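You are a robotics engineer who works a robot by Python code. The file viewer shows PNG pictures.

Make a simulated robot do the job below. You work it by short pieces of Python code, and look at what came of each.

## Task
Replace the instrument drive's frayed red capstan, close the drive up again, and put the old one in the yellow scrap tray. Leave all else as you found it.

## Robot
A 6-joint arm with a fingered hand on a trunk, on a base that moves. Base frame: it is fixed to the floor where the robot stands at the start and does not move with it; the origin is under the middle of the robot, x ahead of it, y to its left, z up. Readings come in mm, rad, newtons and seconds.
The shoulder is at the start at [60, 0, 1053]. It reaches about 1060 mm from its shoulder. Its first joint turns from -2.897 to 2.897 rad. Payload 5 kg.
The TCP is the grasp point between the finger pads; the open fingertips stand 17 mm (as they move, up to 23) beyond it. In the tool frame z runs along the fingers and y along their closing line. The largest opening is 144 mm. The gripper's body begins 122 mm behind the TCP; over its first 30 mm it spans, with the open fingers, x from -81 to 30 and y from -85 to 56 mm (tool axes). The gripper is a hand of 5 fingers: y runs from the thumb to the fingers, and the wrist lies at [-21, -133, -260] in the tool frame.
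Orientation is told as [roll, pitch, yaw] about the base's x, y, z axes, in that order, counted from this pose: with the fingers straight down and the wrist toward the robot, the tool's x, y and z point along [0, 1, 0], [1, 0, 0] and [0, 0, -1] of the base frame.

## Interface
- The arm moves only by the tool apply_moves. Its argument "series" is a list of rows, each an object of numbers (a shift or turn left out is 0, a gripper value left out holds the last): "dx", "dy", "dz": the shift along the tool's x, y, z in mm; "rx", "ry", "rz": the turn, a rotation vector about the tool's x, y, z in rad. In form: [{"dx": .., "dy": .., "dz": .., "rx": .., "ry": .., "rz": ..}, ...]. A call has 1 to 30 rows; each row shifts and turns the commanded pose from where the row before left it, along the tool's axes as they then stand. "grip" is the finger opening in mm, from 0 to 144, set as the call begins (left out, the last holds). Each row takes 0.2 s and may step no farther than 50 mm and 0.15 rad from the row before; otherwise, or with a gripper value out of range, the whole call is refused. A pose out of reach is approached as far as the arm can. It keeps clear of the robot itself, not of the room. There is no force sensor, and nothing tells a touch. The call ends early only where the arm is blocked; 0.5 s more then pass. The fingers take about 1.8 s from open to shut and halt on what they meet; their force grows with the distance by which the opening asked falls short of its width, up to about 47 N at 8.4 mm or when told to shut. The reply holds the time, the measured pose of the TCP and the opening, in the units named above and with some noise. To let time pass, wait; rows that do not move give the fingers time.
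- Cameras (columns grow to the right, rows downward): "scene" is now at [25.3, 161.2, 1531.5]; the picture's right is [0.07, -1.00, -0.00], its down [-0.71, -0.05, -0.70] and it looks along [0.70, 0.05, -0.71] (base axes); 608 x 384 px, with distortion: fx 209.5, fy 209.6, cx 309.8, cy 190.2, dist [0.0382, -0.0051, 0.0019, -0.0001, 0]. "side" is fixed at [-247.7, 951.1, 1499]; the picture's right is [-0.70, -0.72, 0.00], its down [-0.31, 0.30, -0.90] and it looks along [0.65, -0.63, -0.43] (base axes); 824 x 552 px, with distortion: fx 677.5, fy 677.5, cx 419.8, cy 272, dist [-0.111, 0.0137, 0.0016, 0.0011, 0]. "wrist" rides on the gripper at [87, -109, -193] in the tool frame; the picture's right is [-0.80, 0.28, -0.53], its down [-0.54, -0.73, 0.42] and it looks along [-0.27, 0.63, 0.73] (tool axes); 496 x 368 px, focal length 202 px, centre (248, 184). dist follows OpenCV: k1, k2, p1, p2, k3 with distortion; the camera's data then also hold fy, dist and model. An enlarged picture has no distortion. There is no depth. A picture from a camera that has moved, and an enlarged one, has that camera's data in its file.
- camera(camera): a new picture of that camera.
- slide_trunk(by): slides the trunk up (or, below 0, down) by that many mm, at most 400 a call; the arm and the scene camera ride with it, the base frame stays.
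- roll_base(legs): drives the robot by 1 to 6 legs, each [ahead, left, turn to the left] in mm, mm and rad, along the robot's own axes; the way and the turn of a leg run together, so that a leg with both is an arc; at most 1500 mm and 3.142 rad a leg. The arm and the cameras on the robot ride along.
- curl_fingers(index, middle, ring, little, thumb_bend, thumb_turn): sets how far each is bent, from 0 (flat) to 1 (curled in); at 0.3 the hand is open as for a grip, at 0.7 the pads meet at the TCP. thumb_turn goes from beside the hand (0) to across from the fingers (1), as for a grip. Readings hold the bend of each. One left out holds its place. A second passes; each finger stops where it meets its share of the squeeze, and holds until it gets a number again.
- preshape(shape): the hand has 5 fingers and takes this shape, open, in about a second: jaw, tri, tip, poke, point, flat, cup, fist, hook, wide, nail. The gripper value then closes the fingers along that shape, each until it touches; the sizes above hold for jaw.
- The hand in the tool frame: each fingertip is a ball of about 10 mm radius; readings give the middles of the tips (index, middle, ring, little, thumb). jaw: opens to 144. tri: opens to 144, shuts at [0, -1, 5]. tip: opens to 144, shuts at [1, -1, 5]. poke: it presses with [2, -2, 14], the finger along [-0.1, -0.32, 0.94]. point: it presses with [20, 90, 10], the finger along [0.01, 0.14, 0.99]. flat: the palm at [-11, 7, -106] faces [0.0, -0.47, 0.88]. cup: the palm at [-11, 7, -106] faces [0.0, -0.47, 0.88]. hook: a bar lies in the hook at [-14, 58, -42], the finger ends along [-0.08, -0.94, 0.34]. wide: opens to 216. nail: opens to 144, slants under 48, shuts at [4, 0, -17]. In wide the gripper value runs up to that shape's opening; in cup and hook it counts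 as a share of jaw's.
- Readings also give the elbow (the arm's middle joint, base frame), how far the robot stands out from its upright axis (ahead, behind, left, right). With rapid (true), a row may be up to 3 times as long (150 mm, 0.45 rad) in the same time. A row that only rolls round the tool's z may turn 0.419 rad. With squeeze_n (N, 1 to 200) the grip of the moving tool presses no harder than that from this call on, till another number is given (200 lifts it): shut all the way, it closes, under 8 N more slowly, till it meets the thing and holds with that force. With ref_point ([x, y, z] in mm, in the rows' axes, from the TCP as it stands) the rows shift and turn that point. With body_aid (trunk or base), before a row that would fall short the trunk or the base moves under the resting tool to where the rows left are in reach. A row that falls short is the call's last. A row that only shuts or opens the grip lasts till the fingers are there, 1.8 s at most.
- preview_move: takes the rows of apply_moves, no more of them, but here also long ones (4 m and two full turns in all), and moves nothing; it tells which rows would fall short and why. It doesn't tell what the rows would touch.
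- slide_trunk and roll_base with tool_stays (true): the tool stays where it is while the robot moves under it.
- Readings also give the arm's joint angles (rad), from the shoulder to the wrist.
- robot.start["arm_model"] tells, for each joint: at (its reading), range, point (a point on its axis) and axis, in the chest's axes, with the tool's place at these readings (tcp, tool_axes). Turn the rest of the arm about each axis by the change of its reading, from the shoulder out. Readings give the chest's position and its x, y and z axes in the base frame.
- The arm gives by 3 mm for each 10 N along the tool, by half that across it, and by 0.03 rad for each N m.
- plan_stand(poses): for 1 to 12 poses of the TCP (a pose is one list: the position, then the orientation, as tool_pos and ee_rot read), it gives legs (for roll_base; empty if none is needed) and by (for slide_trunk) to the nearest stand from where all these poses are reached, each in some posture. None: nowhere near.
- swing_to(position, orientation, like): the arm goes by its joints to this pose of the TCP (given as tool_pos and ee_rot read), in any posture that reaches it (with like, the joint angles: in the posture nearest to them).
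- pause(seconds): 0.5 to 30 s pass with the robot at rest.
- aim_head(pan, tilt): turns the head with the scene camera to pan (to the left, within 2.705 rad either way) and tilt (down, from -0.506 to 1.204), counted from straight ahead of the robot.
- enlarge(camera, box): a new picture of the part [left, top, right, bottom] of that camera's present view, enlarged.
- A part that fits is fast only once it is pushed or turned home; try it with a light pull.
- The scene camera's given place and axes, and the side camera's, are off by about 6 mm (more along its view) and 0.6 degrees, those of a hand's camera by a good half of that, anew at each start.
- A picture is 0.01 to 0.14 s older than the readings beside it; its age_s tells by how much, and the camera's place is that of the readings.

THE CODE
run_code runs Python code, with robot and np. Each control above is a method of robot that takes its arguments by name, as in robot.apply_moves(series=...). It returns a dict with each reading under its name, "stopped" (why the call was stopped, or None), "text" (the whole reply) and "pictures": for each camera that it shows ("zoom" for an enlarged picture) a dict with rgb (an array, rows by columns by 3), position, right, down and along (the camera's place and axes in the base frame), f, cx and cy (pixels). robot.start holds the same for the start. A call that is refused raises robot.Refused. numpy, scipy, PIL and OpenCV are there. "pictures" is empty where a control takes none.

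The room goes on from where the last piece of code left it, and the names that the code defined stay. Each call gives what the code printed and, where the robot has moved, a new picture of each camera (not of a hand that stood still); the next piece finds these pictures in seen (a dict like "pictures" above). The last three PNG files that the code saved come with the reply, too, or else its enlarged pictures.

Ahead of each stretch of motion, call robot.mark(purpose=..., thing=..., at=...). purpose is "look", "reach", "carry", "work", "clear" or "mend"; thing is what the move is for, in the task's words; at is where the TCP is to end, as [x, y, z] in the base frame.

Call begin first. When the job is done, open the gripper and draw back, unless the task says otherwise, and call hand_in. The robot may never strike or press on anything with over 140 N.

Request:
begin()

```text
The code runs in /workdir/runs/start0.
t: 0.0
tool_pos: [463.3, -229.9, 1098.2]
ee_rot: [-0.001, 0.001, 0.0]
opening: 143.8
shape: jaw
bend: [0.3, 0.3, 0.3, 0.3, 0.3, 0.97]
fingertips: [[9.0, 80.8, 4.3], [-15.8, 81.6, 5.4], [-39.2, 82.7, -0.4], [-60.9, 79.9, -25.5], [-0.4, -82.9, 2.9]]
joint angles: [0.75, -0.22, 0.0, 2.002, 0.244, 1.089, -1.276]
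elbow: [31.4, 27.1, 1407.7]
trunk travel left (down, up): [-462.0, 128.0]
robot x, y, heading: [-0.9, -3.0, -0.001]
stands out: [572.0, 319.0, 319.0, 320.0]
chest position: [-0.5, 0.6, 1053.1]
chest axes: [[1.0, 0.0, -0.0003], [0.0, 1.0, 0.0001], [0.0003, -0.0001, 1.0]]
head pan, tilt: [0.065, 0.794]
at 0 s; pictures: scene, wrist, side
```

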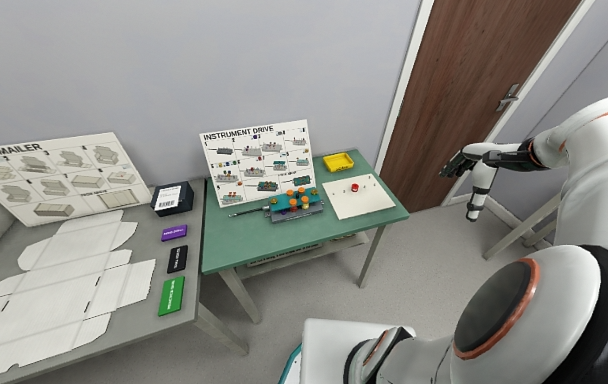

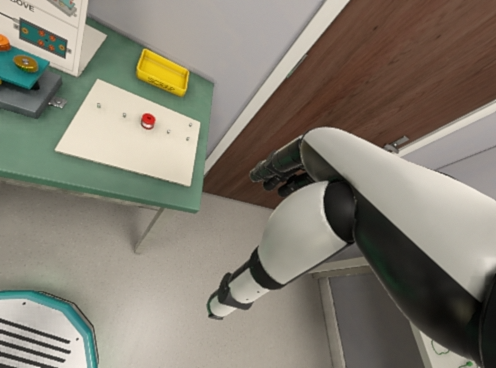

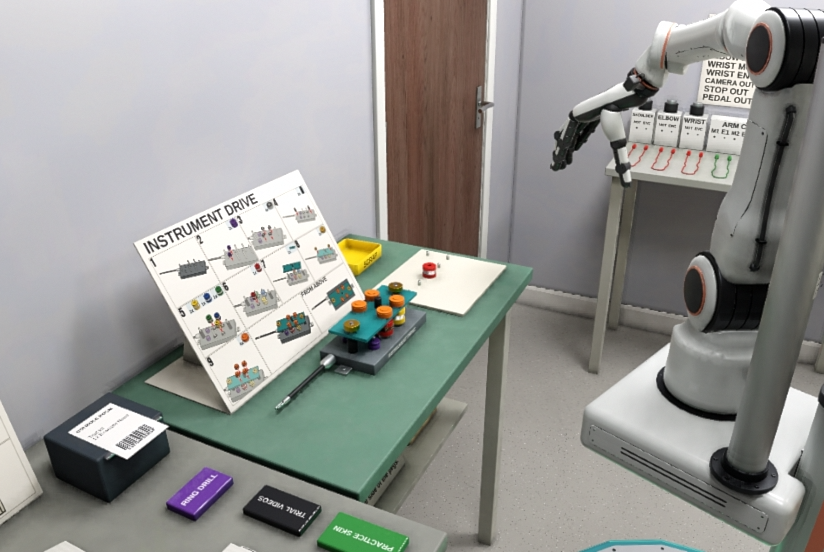

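```python
import json
print({k:v for k,v in robot.start.items() if k not in ('pictures',)})
r=robot.enlarge(camera='side', box=[125,160,365,420])
r=robot.enlarge(camera='scene', box=[195,115,325,210])
r=robot.enlarge(camera='side', box=[300,265,440,385])
```

```text
{'stopped': None, 'text': 't: 0.0\ntool_pos: [463.3, -229.9, 1098.2]\nee_rot: [-0.001, 0.001, 0.0]\nopening: 143.8\nshape: jaw\nbend: [0.3, 0.3, 0.3, 0.3, 0.3, 0.97]\nfingertips: [[9.0, 80.8, 4.3], [-15.8, 81.6, 5.4], [-39.2, 82.7, -0.4], [-60.9, 79.9, -25.5], [-0.4, -82.9, 2.9]]\njoint angles: [0.75, -0.22, 0.0, 2.002, 0.244, 1.089, -1.276]\nelbow: [31.4, 27.1, 1407.7]\ntrunk travel left (down, up): [-462.0, 128.0]\nrobot x, y, heading: [-0.9, -3.0, -0.001]\nstands out: [572.0, 319.0, 319.0, 320.0]\nchest position: [-0.5, 0.6, 1053.1]\nchest axes: [[1.0, 0.0, -0.0003], [0.0, 1.0, 0.0001], [0.0003, -0.0001, 1.0]]\nhead pan, tilt: [0.065, 0.794]', 't': 0.0, 'tool_pos': [463.3, -229.9, 1098.2], 'ee_rot': [-0.001, 0.001, 0.0], 'opening': 143.8, 'shape': 'jaw', 'bend': [0.3, 0.3, 0.3, 0.3, 0.3, 0.97], 'fingertips': [[9.0, 80.8, 4.3], [-15.8, 81.6, 5.4], [-39.2, 82.7, -0.4], [-60.9, 79.9, -25.5], [-0.4, -82.9, 2.9]], 'joint angles': [0.75, -0.22, 0.0, 2.002, 0.244, 1.089, -1.276], 'elbow': [31.4, 27.1, 1407.7], 'trunk travel left (down, up)': [-462.0, 128.0], 'robot x, y, heading': [-0.9, -3.0, -0.001], 'stands out': [572.0, 319.0, 319.0, 320.0], 'chest position': [-0.5, 0.6, 1053.1], 'chest axes': [[1.0, 0.0, -0.0003], [0.0, 1.0, 0.0001], [0.0003, -0.0001, 1.0]], 'head pan, tilt': [0.065, 0.794], 'arm_model': {'at': [0.75014, -0.21991, 0.0, 2.00207, 0.24347, 1.08839, -1.27601], 'range': [[-2.86234, 2.86234], [-1.46608, 2.05949], [0.0, 0.0], [0.03491, 2.56563], [-2.86234, 2.86234], [-2.86234, 2.86234], [-3.00197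, 3.00197]], 'point': [[59.7, 0.1, -171.4], [59.7, 0.1, 0.3], [42.7, 15.9, 103.8], [31.1, 26.7, 354.0], [131.0, -66.4, 364.8], [330.6, -252.4, 306.3], [372.7, -252.4, 250.4]], 'axis': [[0.0003, -0.0001, -1.0], [0.6818, 0.7316, 0.0001], [0.0, 0.0, 0.0], [0.6818, 0.7316, 0.0001], [0.7153, -0.6666, -0.2096], [0.9627, 0.2515, 0.0995], [0.602, -0.0001, -0.7985]], 'slides': [False, False, False, False, False, False, False], 'tcp': [464.0, -231.1, 46.1], 'tool_axes': [[0.0, 1.0, -0.0001], [1.0, 0.0, 0.0003], [0.0003, -0.0001, -1.0]]}}
at 0 s; pictures: 002_zoom.png, 003_zoom.png, 004_zoom.png
```

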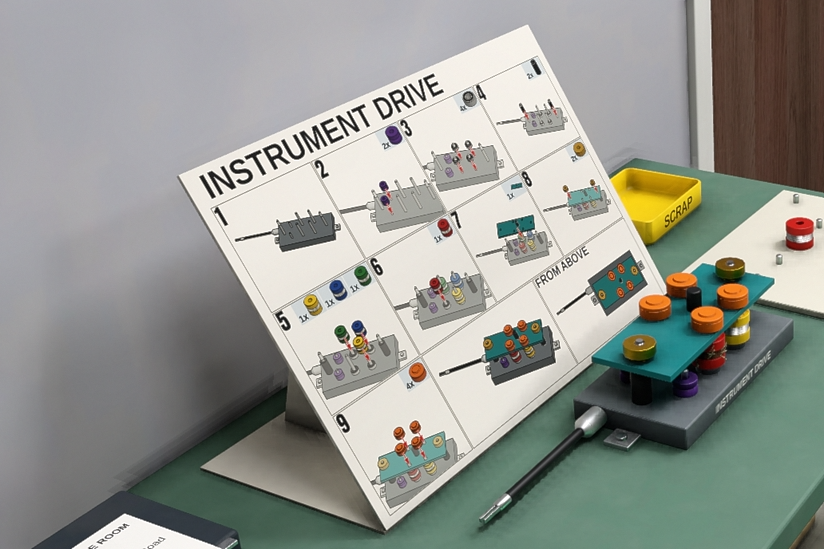

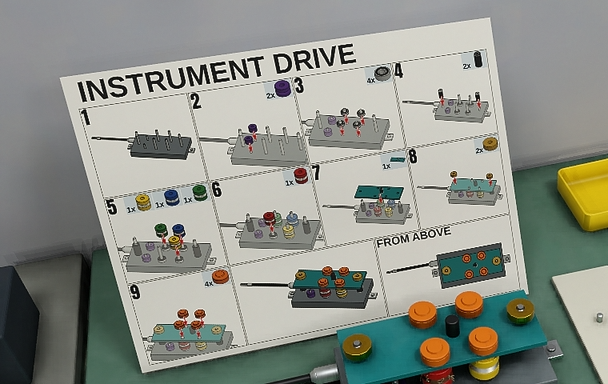

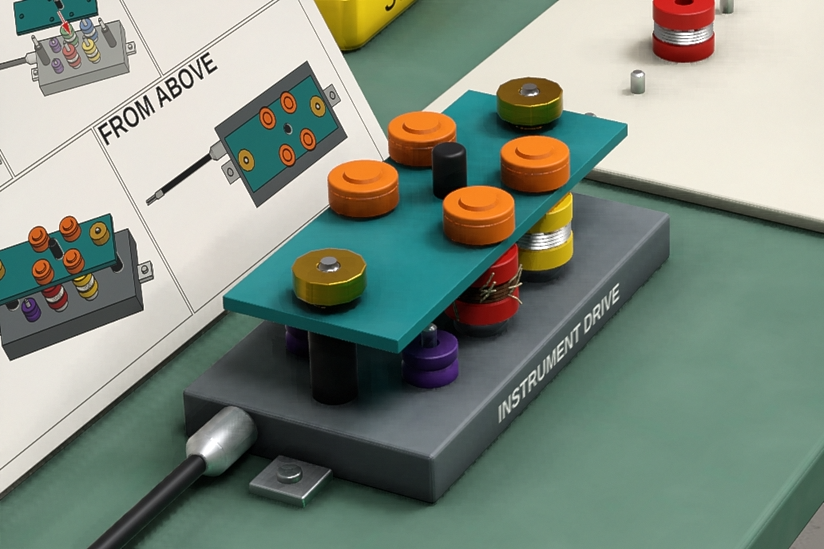

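```python
r=robot.enlarge(camera='scene', box=[205,130,265,170])
r=robot.enlarge(camera='scene', box=[255,122,315,162])
r=robot.enlarge(camera='scene', box=[210,165,280,210])
```

```text
at 0 s; pictures: 005_zoom.png, 006_zoom.png, 007_zoom.png
```

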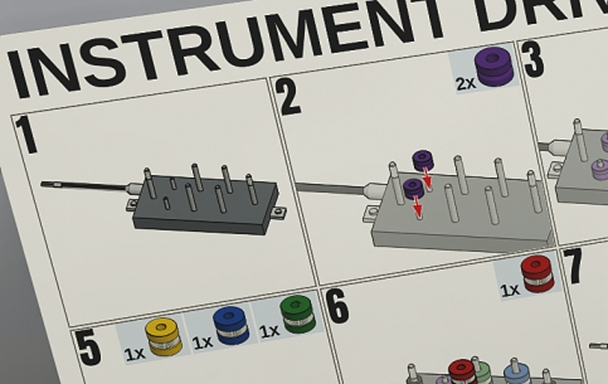

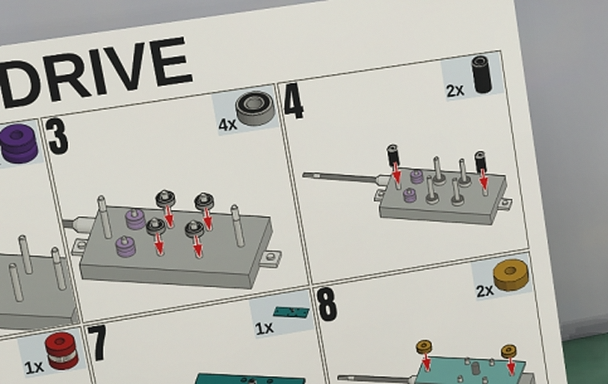

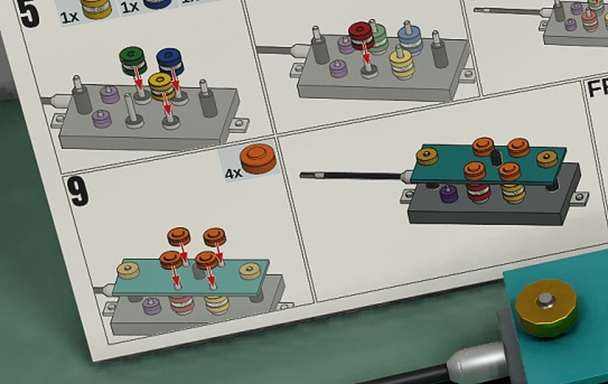

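```python
r=robot.enlarge(camera='scene', box=[315,145,415,225])
r=robot.enlarge(camera='scene', box=[260,180,330,226])
r=robot.enlarge(camera='wrist', box=[50,70,210,190])
```

```text
at 0 s; pictures: 008_zoom.png, 009_zoom.png, 010_zoom.png
```

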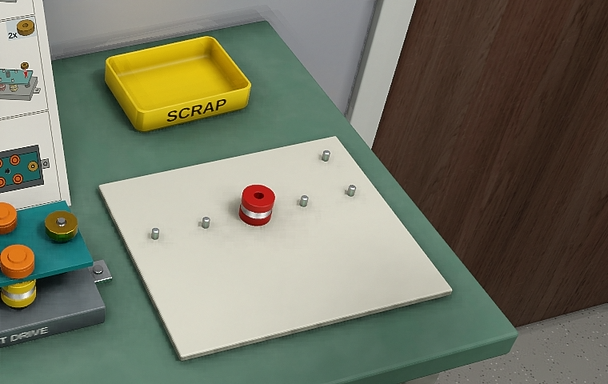

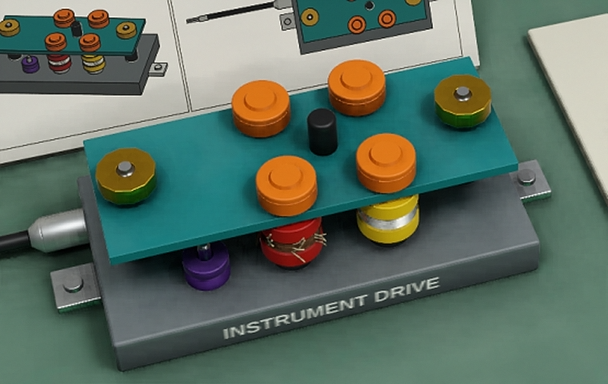

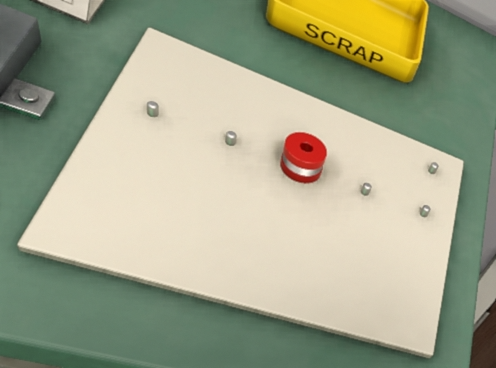

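```python
r=robot.enlarge(camera='side', box=[270,225,350,290])
p=r['pictures']['zoom']; print({k:(v if k!='rgb' else v.shape) for k,v in p.items()})
r=robot.enlarge(camera='scene', box=[260,145,315,180])
r=robot.enlarge(camera='side', box=[380,235,510,320])
for c,p in robot.start['pictures'].items(): print(c,{k:(v if k!='rgb' else v.shape) for k,v in p.items()})
```

```text
{'position': array([-247.7,  951.1, 1499. ]), 'right': array([-0.6955, -0.7186,  0.    ]), 'down': array([-0.3065,  0.2966, -0.9045]), 'along': array([ 0.6499, -0.629 , -0.4265]), 'f': 5689.4, 'cx': 1338.7, 'cy': 397.9, 'age_s': 0.02, 'rgb': (549, 824, 3)}
scene {'position': array([  25.3,  161.2, 1531.5]), 'right': array([ 6.540e-02, -9.979e-01, -1.000e-04]), 'down': array([-0.7114, -0.0465, -0.7012]), 'along': array([ 0.6997,  0.0459, -0.713 ]), 'f': 209.5, 'cx': 309.8, 'cy': 190.2, 'fy': 209.6, 'dist': array([ 0.0382, -0.0051,  0.0019, -0.0001,  0.    ]), 'model': 'radial', 'age_s': 0.031, 'rgb': (384, 608, 3)}
wrist {'position': array([ 355.6, -144.7, 1292.6]), 'right': array([ 0.2847, -0.796 ,  0.534 ]), 'down': array([-0.7265, -0.5426, -0.4215]), 'along': array([ 0.6254, -0.268 , -0.733 ]), 'f': 201.9, 'cx': 248.0, 'cy': 184.0, 'age_s': 0.029, 'rgb': (368, 496, 3)}
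side {'position': array([-247.7,  951.1, 1499. ]), 'right': array([-0.6955, -0.7186,  0.    ]), 'down': array([-0.3065,  0.2966, -0.9045]), 'along': array([ 0.6499, -0.629 , -0.4265]), 'f': 677.5, 'cx': 419.8, 'cy': 272.0, 'fy': 677.5, 'dist': array([-0.111 ,  0.0137,  0.0016,  0.0011,  0.    ]), 'model': 'radial', 'age_s': 0.02, 'rgb': (552, 824, 3)}
at 0 s; pictures: 011_zoom.png, 012_zoom.png, 013_zoom.png
```

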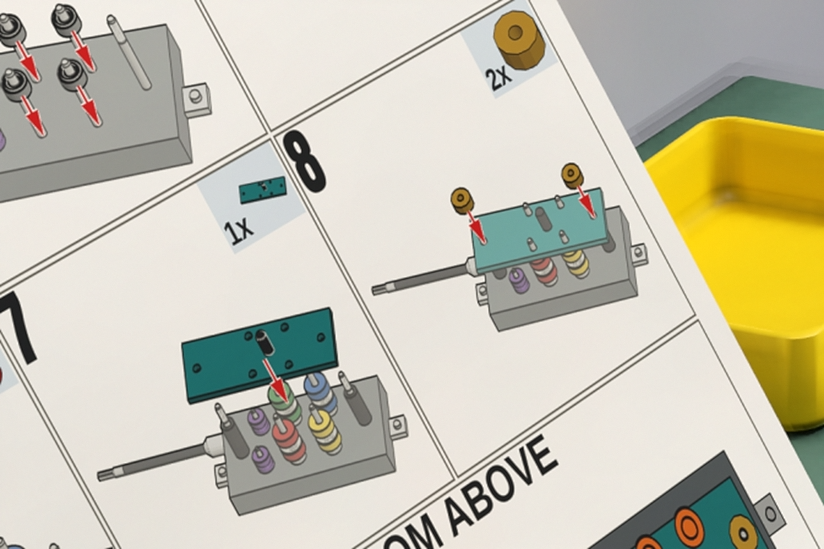

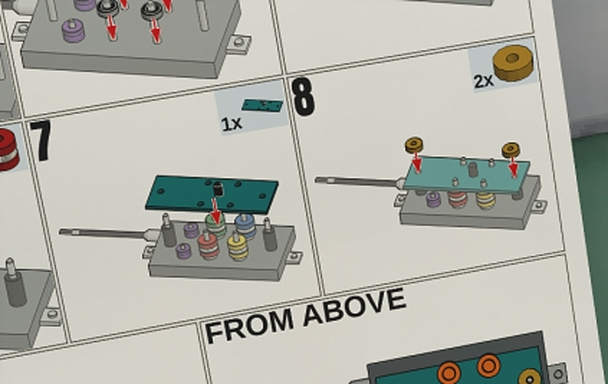

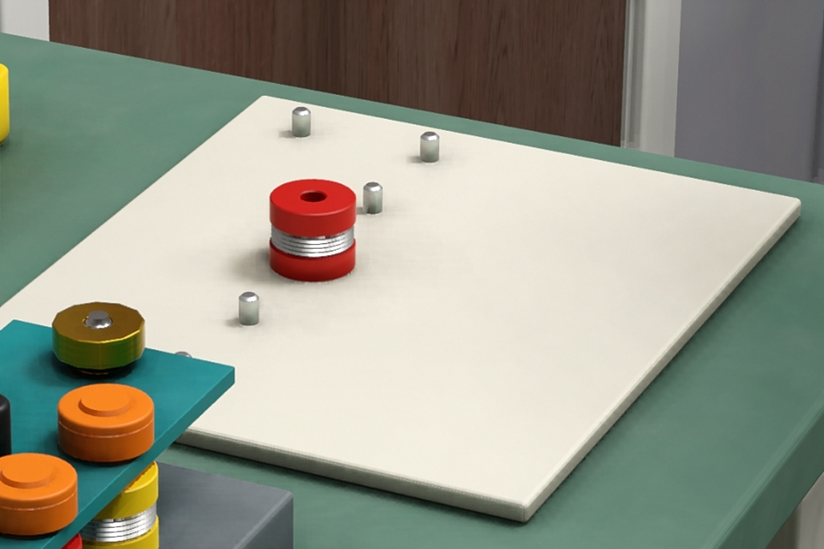

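```python
import cv2
from PIL import Image
from scipy.spatial.transform import Rotation as Rot
from scipy.optimize import least_squares
np.set_printoptions(precision=2, suppress=True, linewidth=150)
Z={}
def zoom(name,cam,box):
    r=robot.enlarge(camera=cam,box=[float(b) for b in box])
    p=r['pictures']['zoom']; p['cam']=cam; p['state']={k:v for k,v in r.items() if k not in('pictures','text')}
    Z[name]=p
    return p
def ray(p,uv):
    u,v=uv
    if 'dist' in p:
        K=np.array([[p['f'],0,p['cx']],[0,p['fy'],p['cy']],[0,0,1]])
        x,y=cv2.undistortPoints(np.array([[[u,v]]],float),K,np.array(p['dist']))[0,0]
    else:
        x=(u-p['cx'])/p['f']; y=(v-p['cy'])/p['f']
    d=x*np.array(p['right'])+y*np.array(p['down'])+np.array(p['along'])
    return np.array(p['position'],float), d/np.linalg.norm(d)
def proj(p,X):
    X=np.atleast_2d(np.array(X,float))-p['position']
    c=np.stack([X@p['right'],X@p['down'],X@p['along']],1)
    x=c[:,0]/c[:,2]; y=c[:,1]/c[:,2]
    if 'dist' in p:
        k1,k2,p1,p2,k3=p['dist']; r2=x*x+y*y; s=1+k1*r2+k2*r2*r2+k3*r2**3
        x,y=x*s+2*p1*x*y+p2*(r2+2*x*x), y*s+p1*(r2+2*y*y)+2*p2*x*y
    return np.stack([p['f']*x+p['cx'],p.get('fy',p['f'])*y+p['cy']],1)
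def tri(obs):
    A=np.zeros((3,3));b=np.zeros(3);rs=[]
    for p,uv in obs:
        o,d=ray(p,uv); M=np.eye(3)-np.outer(d,d); A+=M;b+=M@o; rs.append((o,M))
    X=np.linalg.solve(A,b)
    return X,[round(float(np.linalg.norm(M@(X-o))),1) for o,M in rs]
def onz(p,uv,z):
    o,d=ray(p,uv); return o+d*(z-o[2])/d[2]
def save(name,img,scale=1):
    im=Image.fromarray(np.asarray(img).astype(np.uint8))
    if scale!=1: im=im.resize((int(im.width*scale),int(im.height*scale)),Image.BICUBIC)
    im.save(name+'.png')
zoom('sc_d','scene',[262,182,328,224]); zoom('sd_d','side',[315,272,435,372]); zoom('sc_m','scene',[318,168,402,222]); zoom('sd_m','side',[380,235,510,320]); zoom('w0_m','wrist',[50,70,210,190]); zoom('w0_d','wrist',[0,25,100,125])
save('a',Z['sc_d']['rgb'],2); save('b',Z['sd_d']['rgb'],1.5); save('c',Z['sc_m']['rgb'],2)
```

```text
at 0 s; pictures: a.png, b.png, c.png
```

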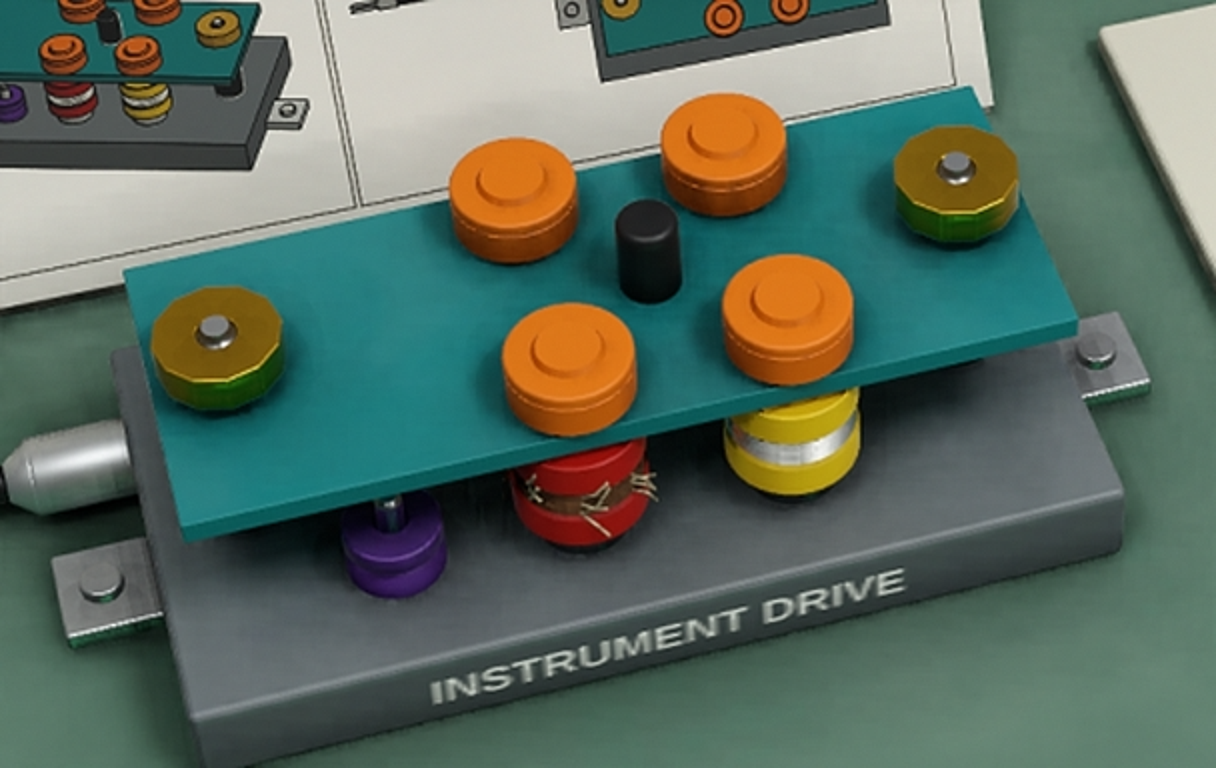

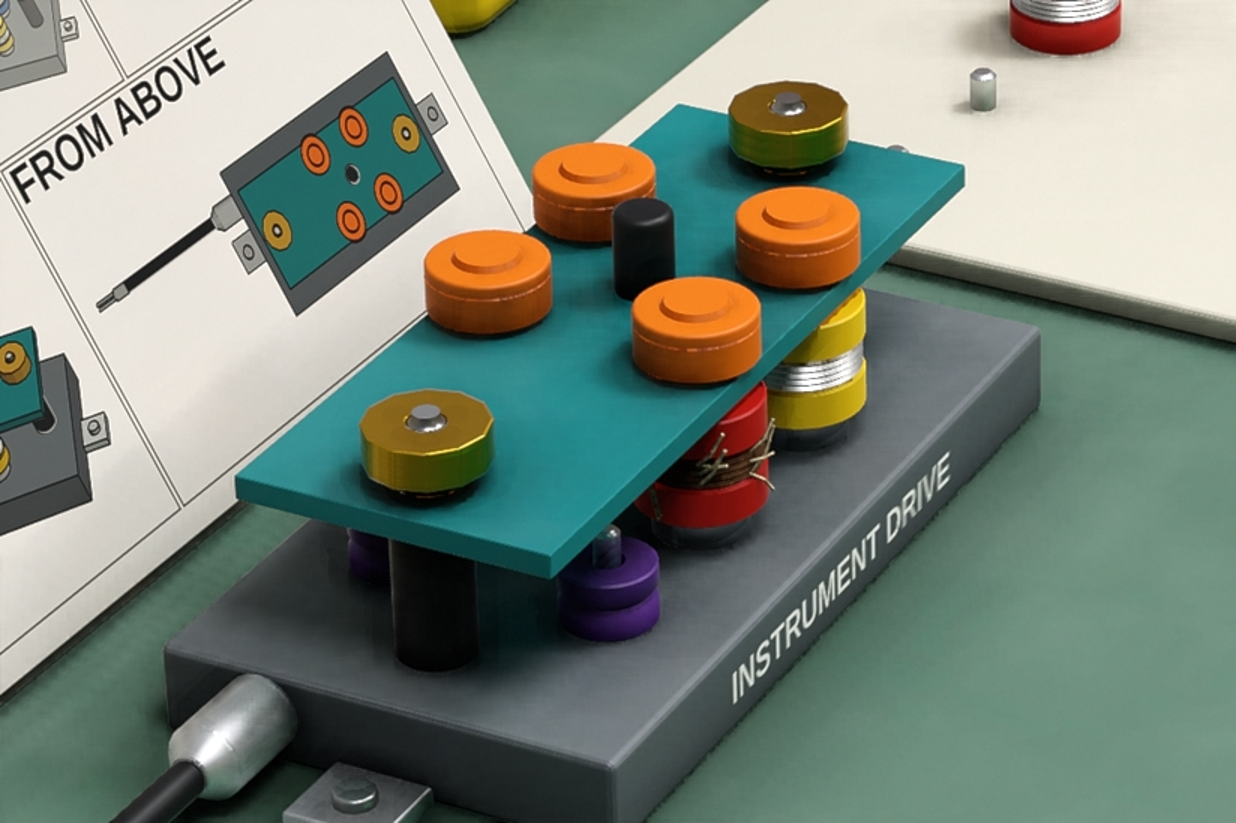

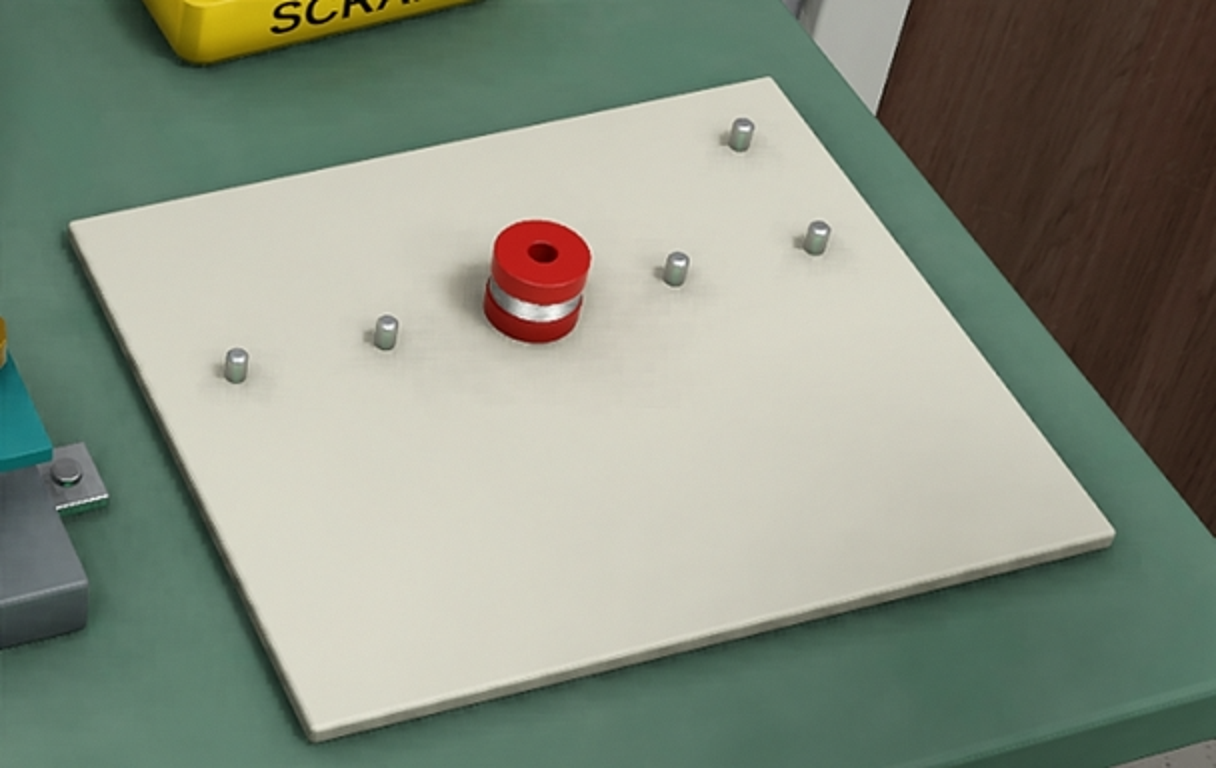

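```python
save('a',Z['sd_m']['rgb'],1.5); save('b',Z['w0_m']['rgb'],2); save('c',Z['w0_d']['rgb'],2)
for k,p in Z.items(): print(k,p['rgb'].shape,p['f'],p['cx'],p['cy'],p['position'],p['along'])
```

```text
sc_d (384, 608, 3) 1921.8 439.0 74.9 [  25.3  161.2 1531.5] [ 0.7   0.05 -0.71]
sd_d (549, 824, 3) 3703.8 658.4 -0.1 [-247.7  951.1 1499. ] [ 0.65 -0.63 -0.43]
sc_m (384, 608, 3) 1491.0 -51.1 158.1 [  25.3  161.2 1531.5] [ 0.7   0.05 -0.71]
sd_m (549, 824, 3) 4287.1 252.2 239.7 [-247.7  951.1 1499. ] [ 0.65 -0.63 -0.43]
w0_m (368, 496, 3) 619.3 609.9 349.6 [ 355.6 -144.7 1292.6] [ 0.63 -0.27 -0.73]
w0_d (368, 496, 3) 743.1 912.6 585.1 [ 355.6 -144.7 1292.6] [ 0.63 -0.27 -0.73]
at 0 s; pictures: a.png, b.png, c.png
```

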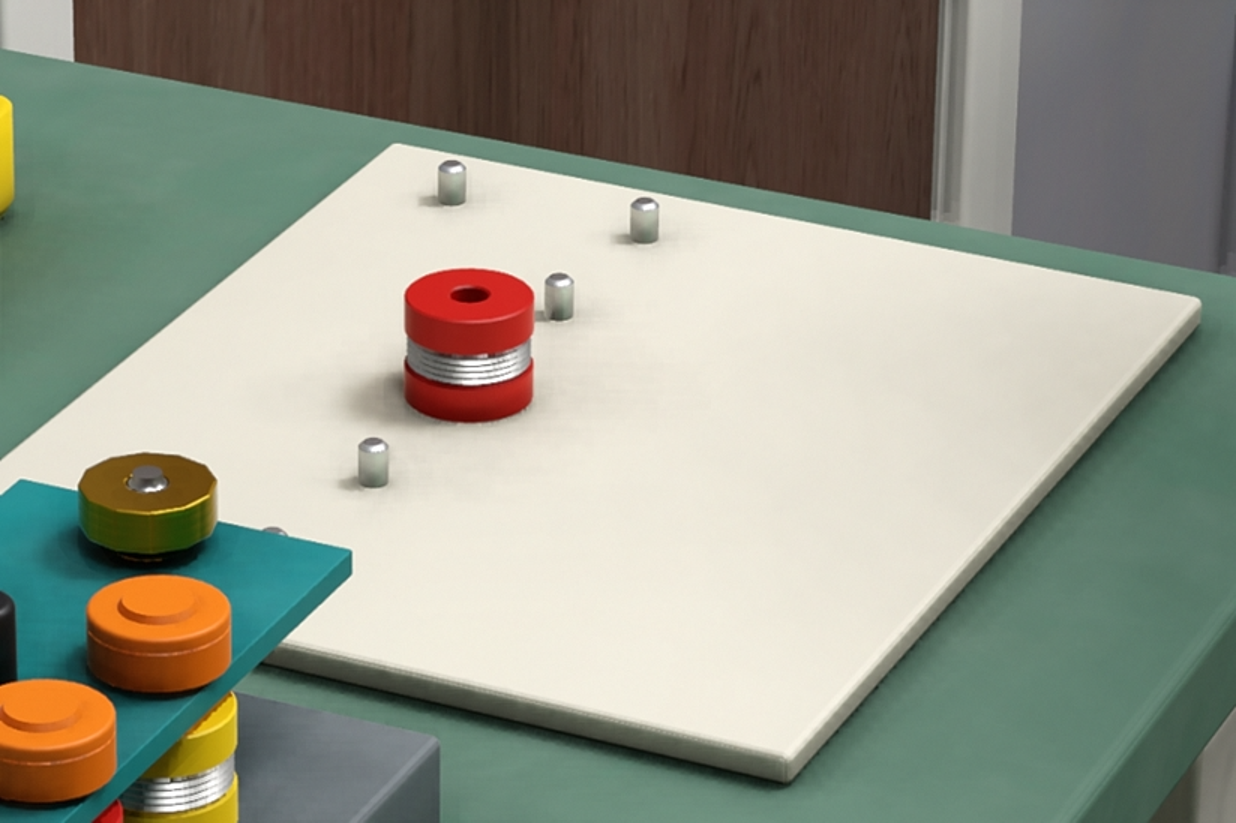

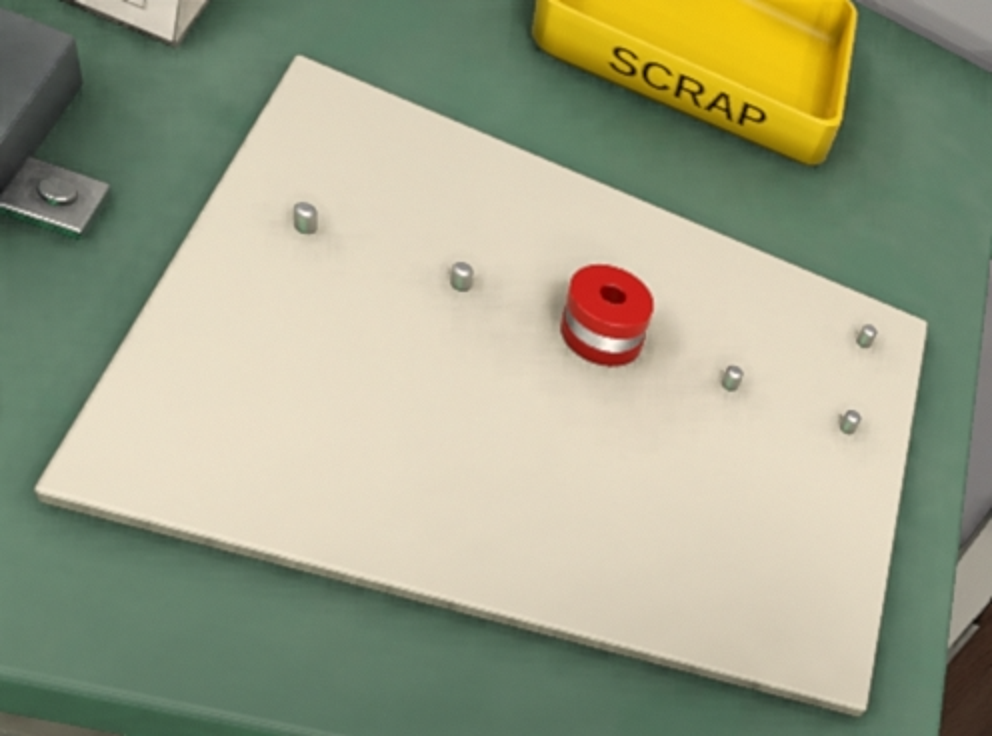

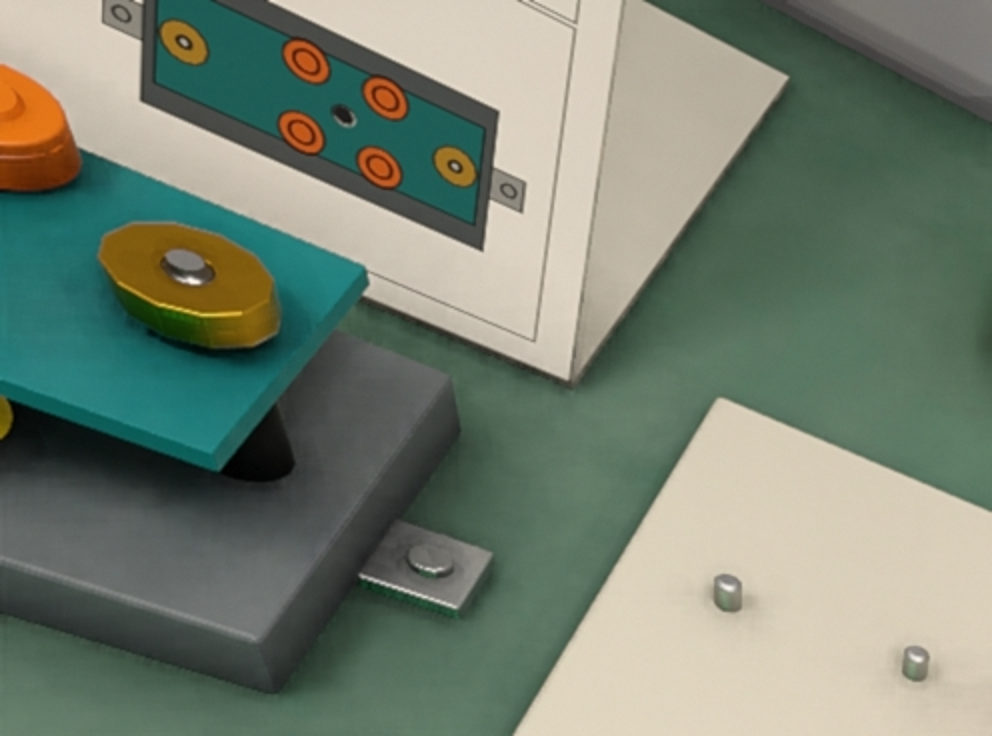

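```python
OBS=[]  # (picname, pointname, u, v, sigma_px)
def add(pic,s,d,sig=1.0):
    for k,(u,v) in d.items(): OBS.append((pic,k,u/s,v/s,sig))
add('sc_d',2,dict(nutL=(214,326),nutR=(956,162),dNL=(567,346),dNR=(787,295),dFL=(511,179),dFR=(723,133),knob=(647,220),
   plNL=(184,528),plNR=(1077,320),plFL=(124,270),plFR=(970,87),boltR=(1096,347),boltL=(101,578),bsNL=(194,716),bsNR=(1124,489),matFL=(1100,31)))
add('sd_d',1.5,dict(nutL=(426,412),nutR=(788,99),dNL=(697,296),dNR=(798,204),dFL=(488,249),dFR=(594,160),knob=(643,210),
   plNL=(551,558),plNR=(964,166),plFL=(236,478),plFR=(679,104),boltL=(354,789),bsNL=(612,768),bsNR=(1040,328),p2=(983,72)))
add('sc_m',2,dict(p1=(236,353),p2=(387,320),p4=(678,257),p5=(819,226),p6=(743,123),cap=(543,252),matFL=(69,223),matFR=(770,76),matNR=(1115,534),matNL=(314,733),boltR=(66,468)))
add('sd_m',1.5,dict(p2=(373,442),p4=(559,277),p5=(645,201),p6=(452,164),cap=(470,294),matFR=(395,143),matNR=(1201,298),matNL=(789,759),nutR=(148,472),plNR=(351,549)))
add('w0_m',2,dict(p1=(304,208),p2=(462,268),p4=(734,371),p5=(852,415),p6=(869,329),cap=(613,294),matFL=(298,55),matFR=(927,322),matNR=(866,709),matNL=(36,489),boltR=(57,187)))
add('w0_d',2,dict(nutR=(184,261),plNR=(216,455),plFR=(366,266),boltR=(430,557),bsNR=(261,642),matFL=(721,397),p1=(727,581),p2=(916,653)))
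def R_of(ee): # tool axes (columns) in base
    R0=np.array([[0,1,0],[1,0,0],[0,0,-1]],float).T
    return Rot.from_euler('xyz',ee).as_matrix()@R0
def camfix(p,dl):
    # dl: 3 pos (camera axes, mm), 3 rot (camera axes, rad)
    C=np.stack([p['right'],p['down'],p['along']],1)
    q=dict(p); q['position']=p['position']+C@dl[:3]
    C2=C@Rot.from_rotvec(dl[3:6]).as_matrix()
    q['right'],q['down'],q['along']=C2.T
    return q
CAL={c:np.zeros(6) for c in('scene','side','wrist')}
P={}
def bundle(extra=None,verbose=True):
    names=sorted({o[1] for o in OBS if sum(1 for q in OBS if q[1]==o[1])>1})
    x0=[]
    for n in names: x0+=list(tri([(Z[o[0]],o[2:4]) for o in OBS if o[1]==n])[0])
    cams=['scene','side','wrist']
    x0=np.r_[np.zeros(18),x0]
    sg={'scene':[4,4,7,.007,.007,.007],'side':[4,4,7,.007,.007,.007],'wrist':[2.2,2.2,4,.004,.004,.004]}
    def unpack(x): return {c:x[6*i:6*i+6] for i,c in enumerate(cams)},{n:x[18+3*i:21+3*i] for i,n in enumerate(names)}
    def res(x):
        cal,pt=unpack(x); out=[]
        pf={k:camfix(Z[k],cal[Z[k]['cam']]) for k in {o[0] for o in OBS}}
        for o in OBS:
            if o[1] in pt: out+=list((proj(pf[o[0]],pt[o[1]])[0]-o[2:4])/o[4])
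        for c in cams: out+=list(cal[c]/sg[c])
        if extra: out+=list(extra(cal,pt))
        return np.array(out)
    s=least_squares(res,x0,x_scale='jac',loss='soft_l1',f_scale=2)
    cal,pt=unpack(s.x); CAL.update(cal); P.update(pt)
    if verbose:
        print('rms',np.sqrt(np.mean(s.fun**2)))
        for c in cams: print(c,cal[c][:3],np.degrees(cal[c][3:]))
        for n in names: print(n,pt[n])
    return s
def level(cal,pt):
    out=[]
    for g in (['p1','p2','p4','p5','p6'],['matFL','matFR','matNL','matNR'],['plNL','plNR','plFL','plFR'],['dNL','dNR','dFL','dFR'],['nutL','nutR'],['boltL','boltR'],['bsNL','bsNR']):
        z=np.array([pt[n][2] for n in g]); out+=list((z-z.mean())/0.3)
    return out
s=bundle(level)
```

```text
rms 0.384130968184363
scene [ 3.37 -1.23 -2.8 ] [-0.12  0.02  0.29]
side [0.29 2.75 0.09] [0.09 0.07 0.02]
wrist [-0.42 -0.65 -0.99] [-0.06  0.   -0.04]
boltL [544.39 365.77 855.95]
boltR [626.01 145.87 855.93]
bsNL [498.41 334.4  868.7 ]
bsNR [571.54 138.72 868.75]
cap [702.19  -0.31 881.46]
dFL [604.66 276.47 927.38]
dFR [621.63 231.35 927.34]
dNL [556.25 258.16 927.48]
dNR [573.33 213.05 927.44]
knob [589.66 244.57 931.33]
matFL [735.05 147.29 854.69]
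matFR [821.92 -92.94 854.69]
matNL [532.86  74.57 854.7 ]
matNR [ 619.91 -165.95  854.64]
nutL [556.43 333.12 928.25]
nutR [613.85 179.12 928.14]
p1 [668.05  94.51 865.36]
p2 [685.11  47.19 865.38]
p4 [719.02 -47.12 865.37]
p5 [735.88 -94.19 865.39]
p6 [784.84 -76.52 865.35]
plFL [586.38 360.83 911.27]
plFR [654.92 177.45 911.33]
plNL [515.6  334.24 911.19]
plNR [584.62 150.73 911.22]
at 0 s; pictures: none, as the robot has not moved
```

```python
rs=[robot.camera(camera='wrist') for i in range(8)]
print(np.array([r['tool_pos']+r['ee_rot'] for r in rs]).tolist())
print([r['joint angles'] for r in rs][:3]); print([r['t'] for r in rs])
print(np.array([r['pictures']['wrist']['position'] for r in rs]))
print([r['pictures']['wrist']['along'].tolist() for r in rs])
zoom('sc_t','scene',[305,140,375,184]); zoom('sd_n','side',[335,310,375,345]); zoom('sd_o','side',[360,280,420,335])
save('a',Z['sc_t']['rgb'],1.5); save('b',Z['sd_n']['rgb'],1.5); save('c',Z['sd_o']['rgb'],1.5)
```

```text
Traceback (most recent call last):
  File "code8", line 3, in <module>
    print(np.array([r['tool_pos']+r['ee_rot'] for r in rs]).tolist())
                    ~^^^^^^^^^^^^
KeyError: 'tool_pos'
at 0 s; pictures: none, as the robot has not moved
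```

```python
print({k:v for k,v in rs[0].items() if k!='pictures'})
print(np.array([r['pictures']['wrist']['position'] for r in rs]))
print([r['pictures']['wrist']['along'].tolist() for r in rs])
zoom('sc_t','scene',[305,140,375,184]); zoom('sd_n','side',[335,310,375,345]); zoom('sd_o','side',[360,280,420,335])
save('a',Z['sc_t']['rgb'],1.5); save('b',Z['sd_n']['rgb'],1.5); save('c',Z['sd_o']['rgb'],1.5)
```

```text
{'stopped': None, 'text': 'taken', 'taken': ''}
[[ 355.6 -144.7 1292.6]
 [ 355.6 -144.7 1292.6]
 [ 355.6 -144.7 1292.6]
 [ 355.6 -144.7 1292.6]
 [ 355.6 -144.7 1292.6]
 [ 355.6 -144.7 1292.6]
 [ 355.6 -144.7 1292.6]
 [ 355.6 -144.7 1292.6]]
[[0.6254, -0.268, -0.733], [0.6254, -0.268, -0.733], [0.6254, -0.268, -0.733], [0.6254, -0.268, -0.733], [0.6254, -0.268, -0.733], [0.6254, -0.268, -0.733], [0.6254, -0.268, -0.733], [0.6254, -0.268, -0.733]]
at 0 s; pictures: a.png, b.png, c.png
```

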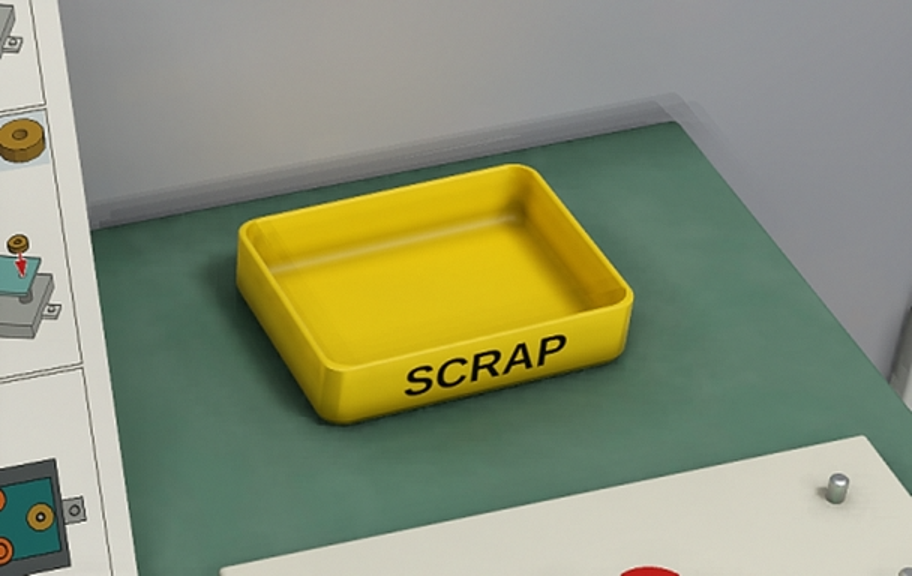

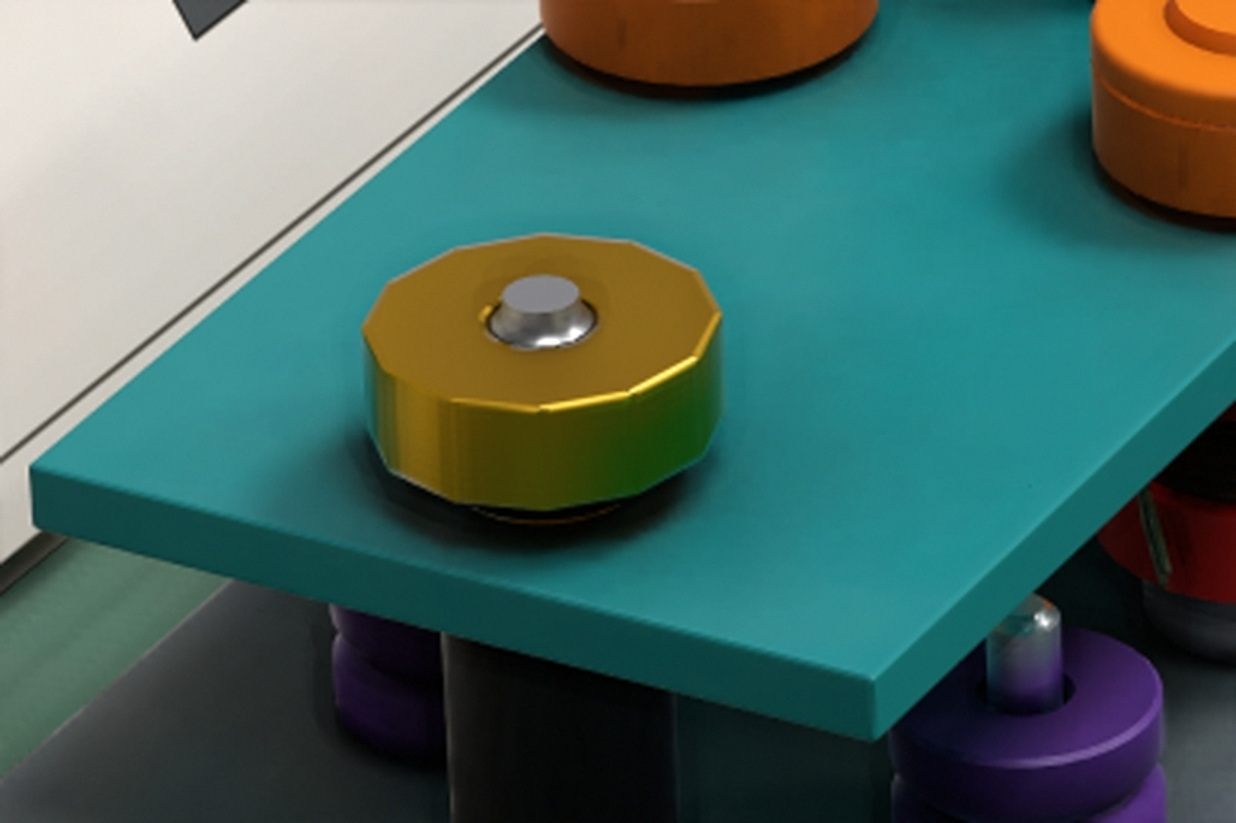

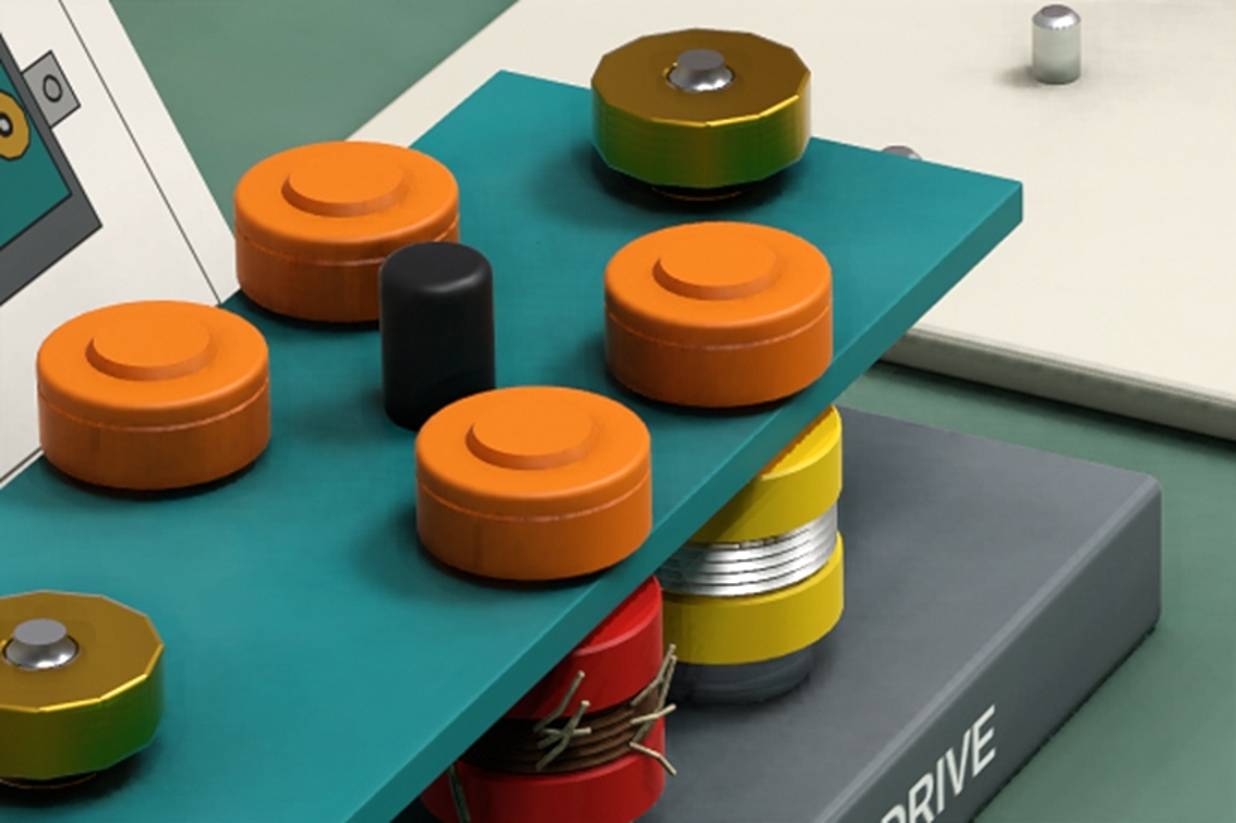

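```python
def F(name): 
    p=Z[name] if isinstance(name,str) else name
    return camfix(p,CAL[p['cam']])
def circ(c,r,z=None,n=48,R=None):
    a=np.linspace(0,2*np.pi,n+1); c=np.array(c,float)
    if z is not None: c=np.r_[c[:2],z]
    d=np.stack([r*np.cos(a),r*np.sin(a),0*a],1)
    if R is not None: d=d@R.T
    return c+d
def overlay(name,curves,fn,s=1.5,col=(0,255,255),pts=()):
    p=F(name); im=cv2.resize(p['rgb'],None,fx=s,fy=s,interpolation=cv2.INTER_CUBIC)
    for c in curves:
        uv=proj(p,c)*s-0.5
        cv2.polylines(im,[np.round(uv*16).astype(np.int32)],False,col,1,cv2.LINE_AA,4)
    for X in pts:
        uv=proj(p,X)[0]*s-0.5
        cv2.drawMarker(im,tuple(int(round(x)) for x in uv),(255,0,255),cv2.MARKER_CROSS,9,1)
    save(fn,im)
cs=[]
for d in('dNL','dNR','dFL','dFR'): cs+=[circ(P[d],14,912.2),circ(P[d],14,925.2),circ(P[d],6.5,927.4)]
for d in('nutL','nutR'): cs+=[circ(P[d],14,925.2),circ(P[d],14,916.2),circ(P[d],9,911.2),circ(P[d],3,928.2),circ(P[d],4,925.2)]
cs+=[circ(P['knob'],7,911.2),circ(P['knob'],7,930.2)]
overlay('sd_o',cs,'a'); overlay('sd_n',cs,'b')
pf=F('sc_t')
for uv in [(330,423),(626,356)]: print('tray bottom',onz(pf,np.array(uv)/1.5,850.5))
for z in (872,876,880): print(z,[onz(pf,np.array(uv)/1.5,z)[:2] for uv in [(328,368),(632,296),(522,165),(240,226)]])
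S0={c:dict(p,cam=c) for c,p in robot.start['pictures'].items()}
for n,a,b in [('TL',(199.5,134),(134,240)),('TR',(306,119.5),(299,170)),('BL',(220,208),(229,414))]:
    print(n,tri([(F(S0['scene']),a),(F(S0['side']),b)]))
print('BR',onz(F('w0_d'),(572/2,383/2),851))
```

```text
tray bottom [822.67 107.18 850.5 ]
tray bottom [869.41  -8.56 850.5 ]
872 [array([829.26, 109.31]), array([879.71,  -8.64]), array([963.96,  29.13]), array([915.97, 143.86])]
876 [array([824.4, 109.6]), array([874.54,  -7.64]), array([958.29,  29.91]), array([910.58, 143.95])]
880 [array([819.53, 109.89]), array([869.38,  -6.63]), array([952.62,  30.68]), array([905.2 , 144.03])]
TL (array([ 708.91,  618.27, 1115.69]), [2.4, 2.4])
TR (array([ 843.58,  225.33, 1114.64]), [1.0, 1.0])
BL (array([569.11, 572.51, 850.31]), [1.7, 1.7])
BR [709.31 173.72 851.  ]
at 0 s; pictures: a.png, b.png
```

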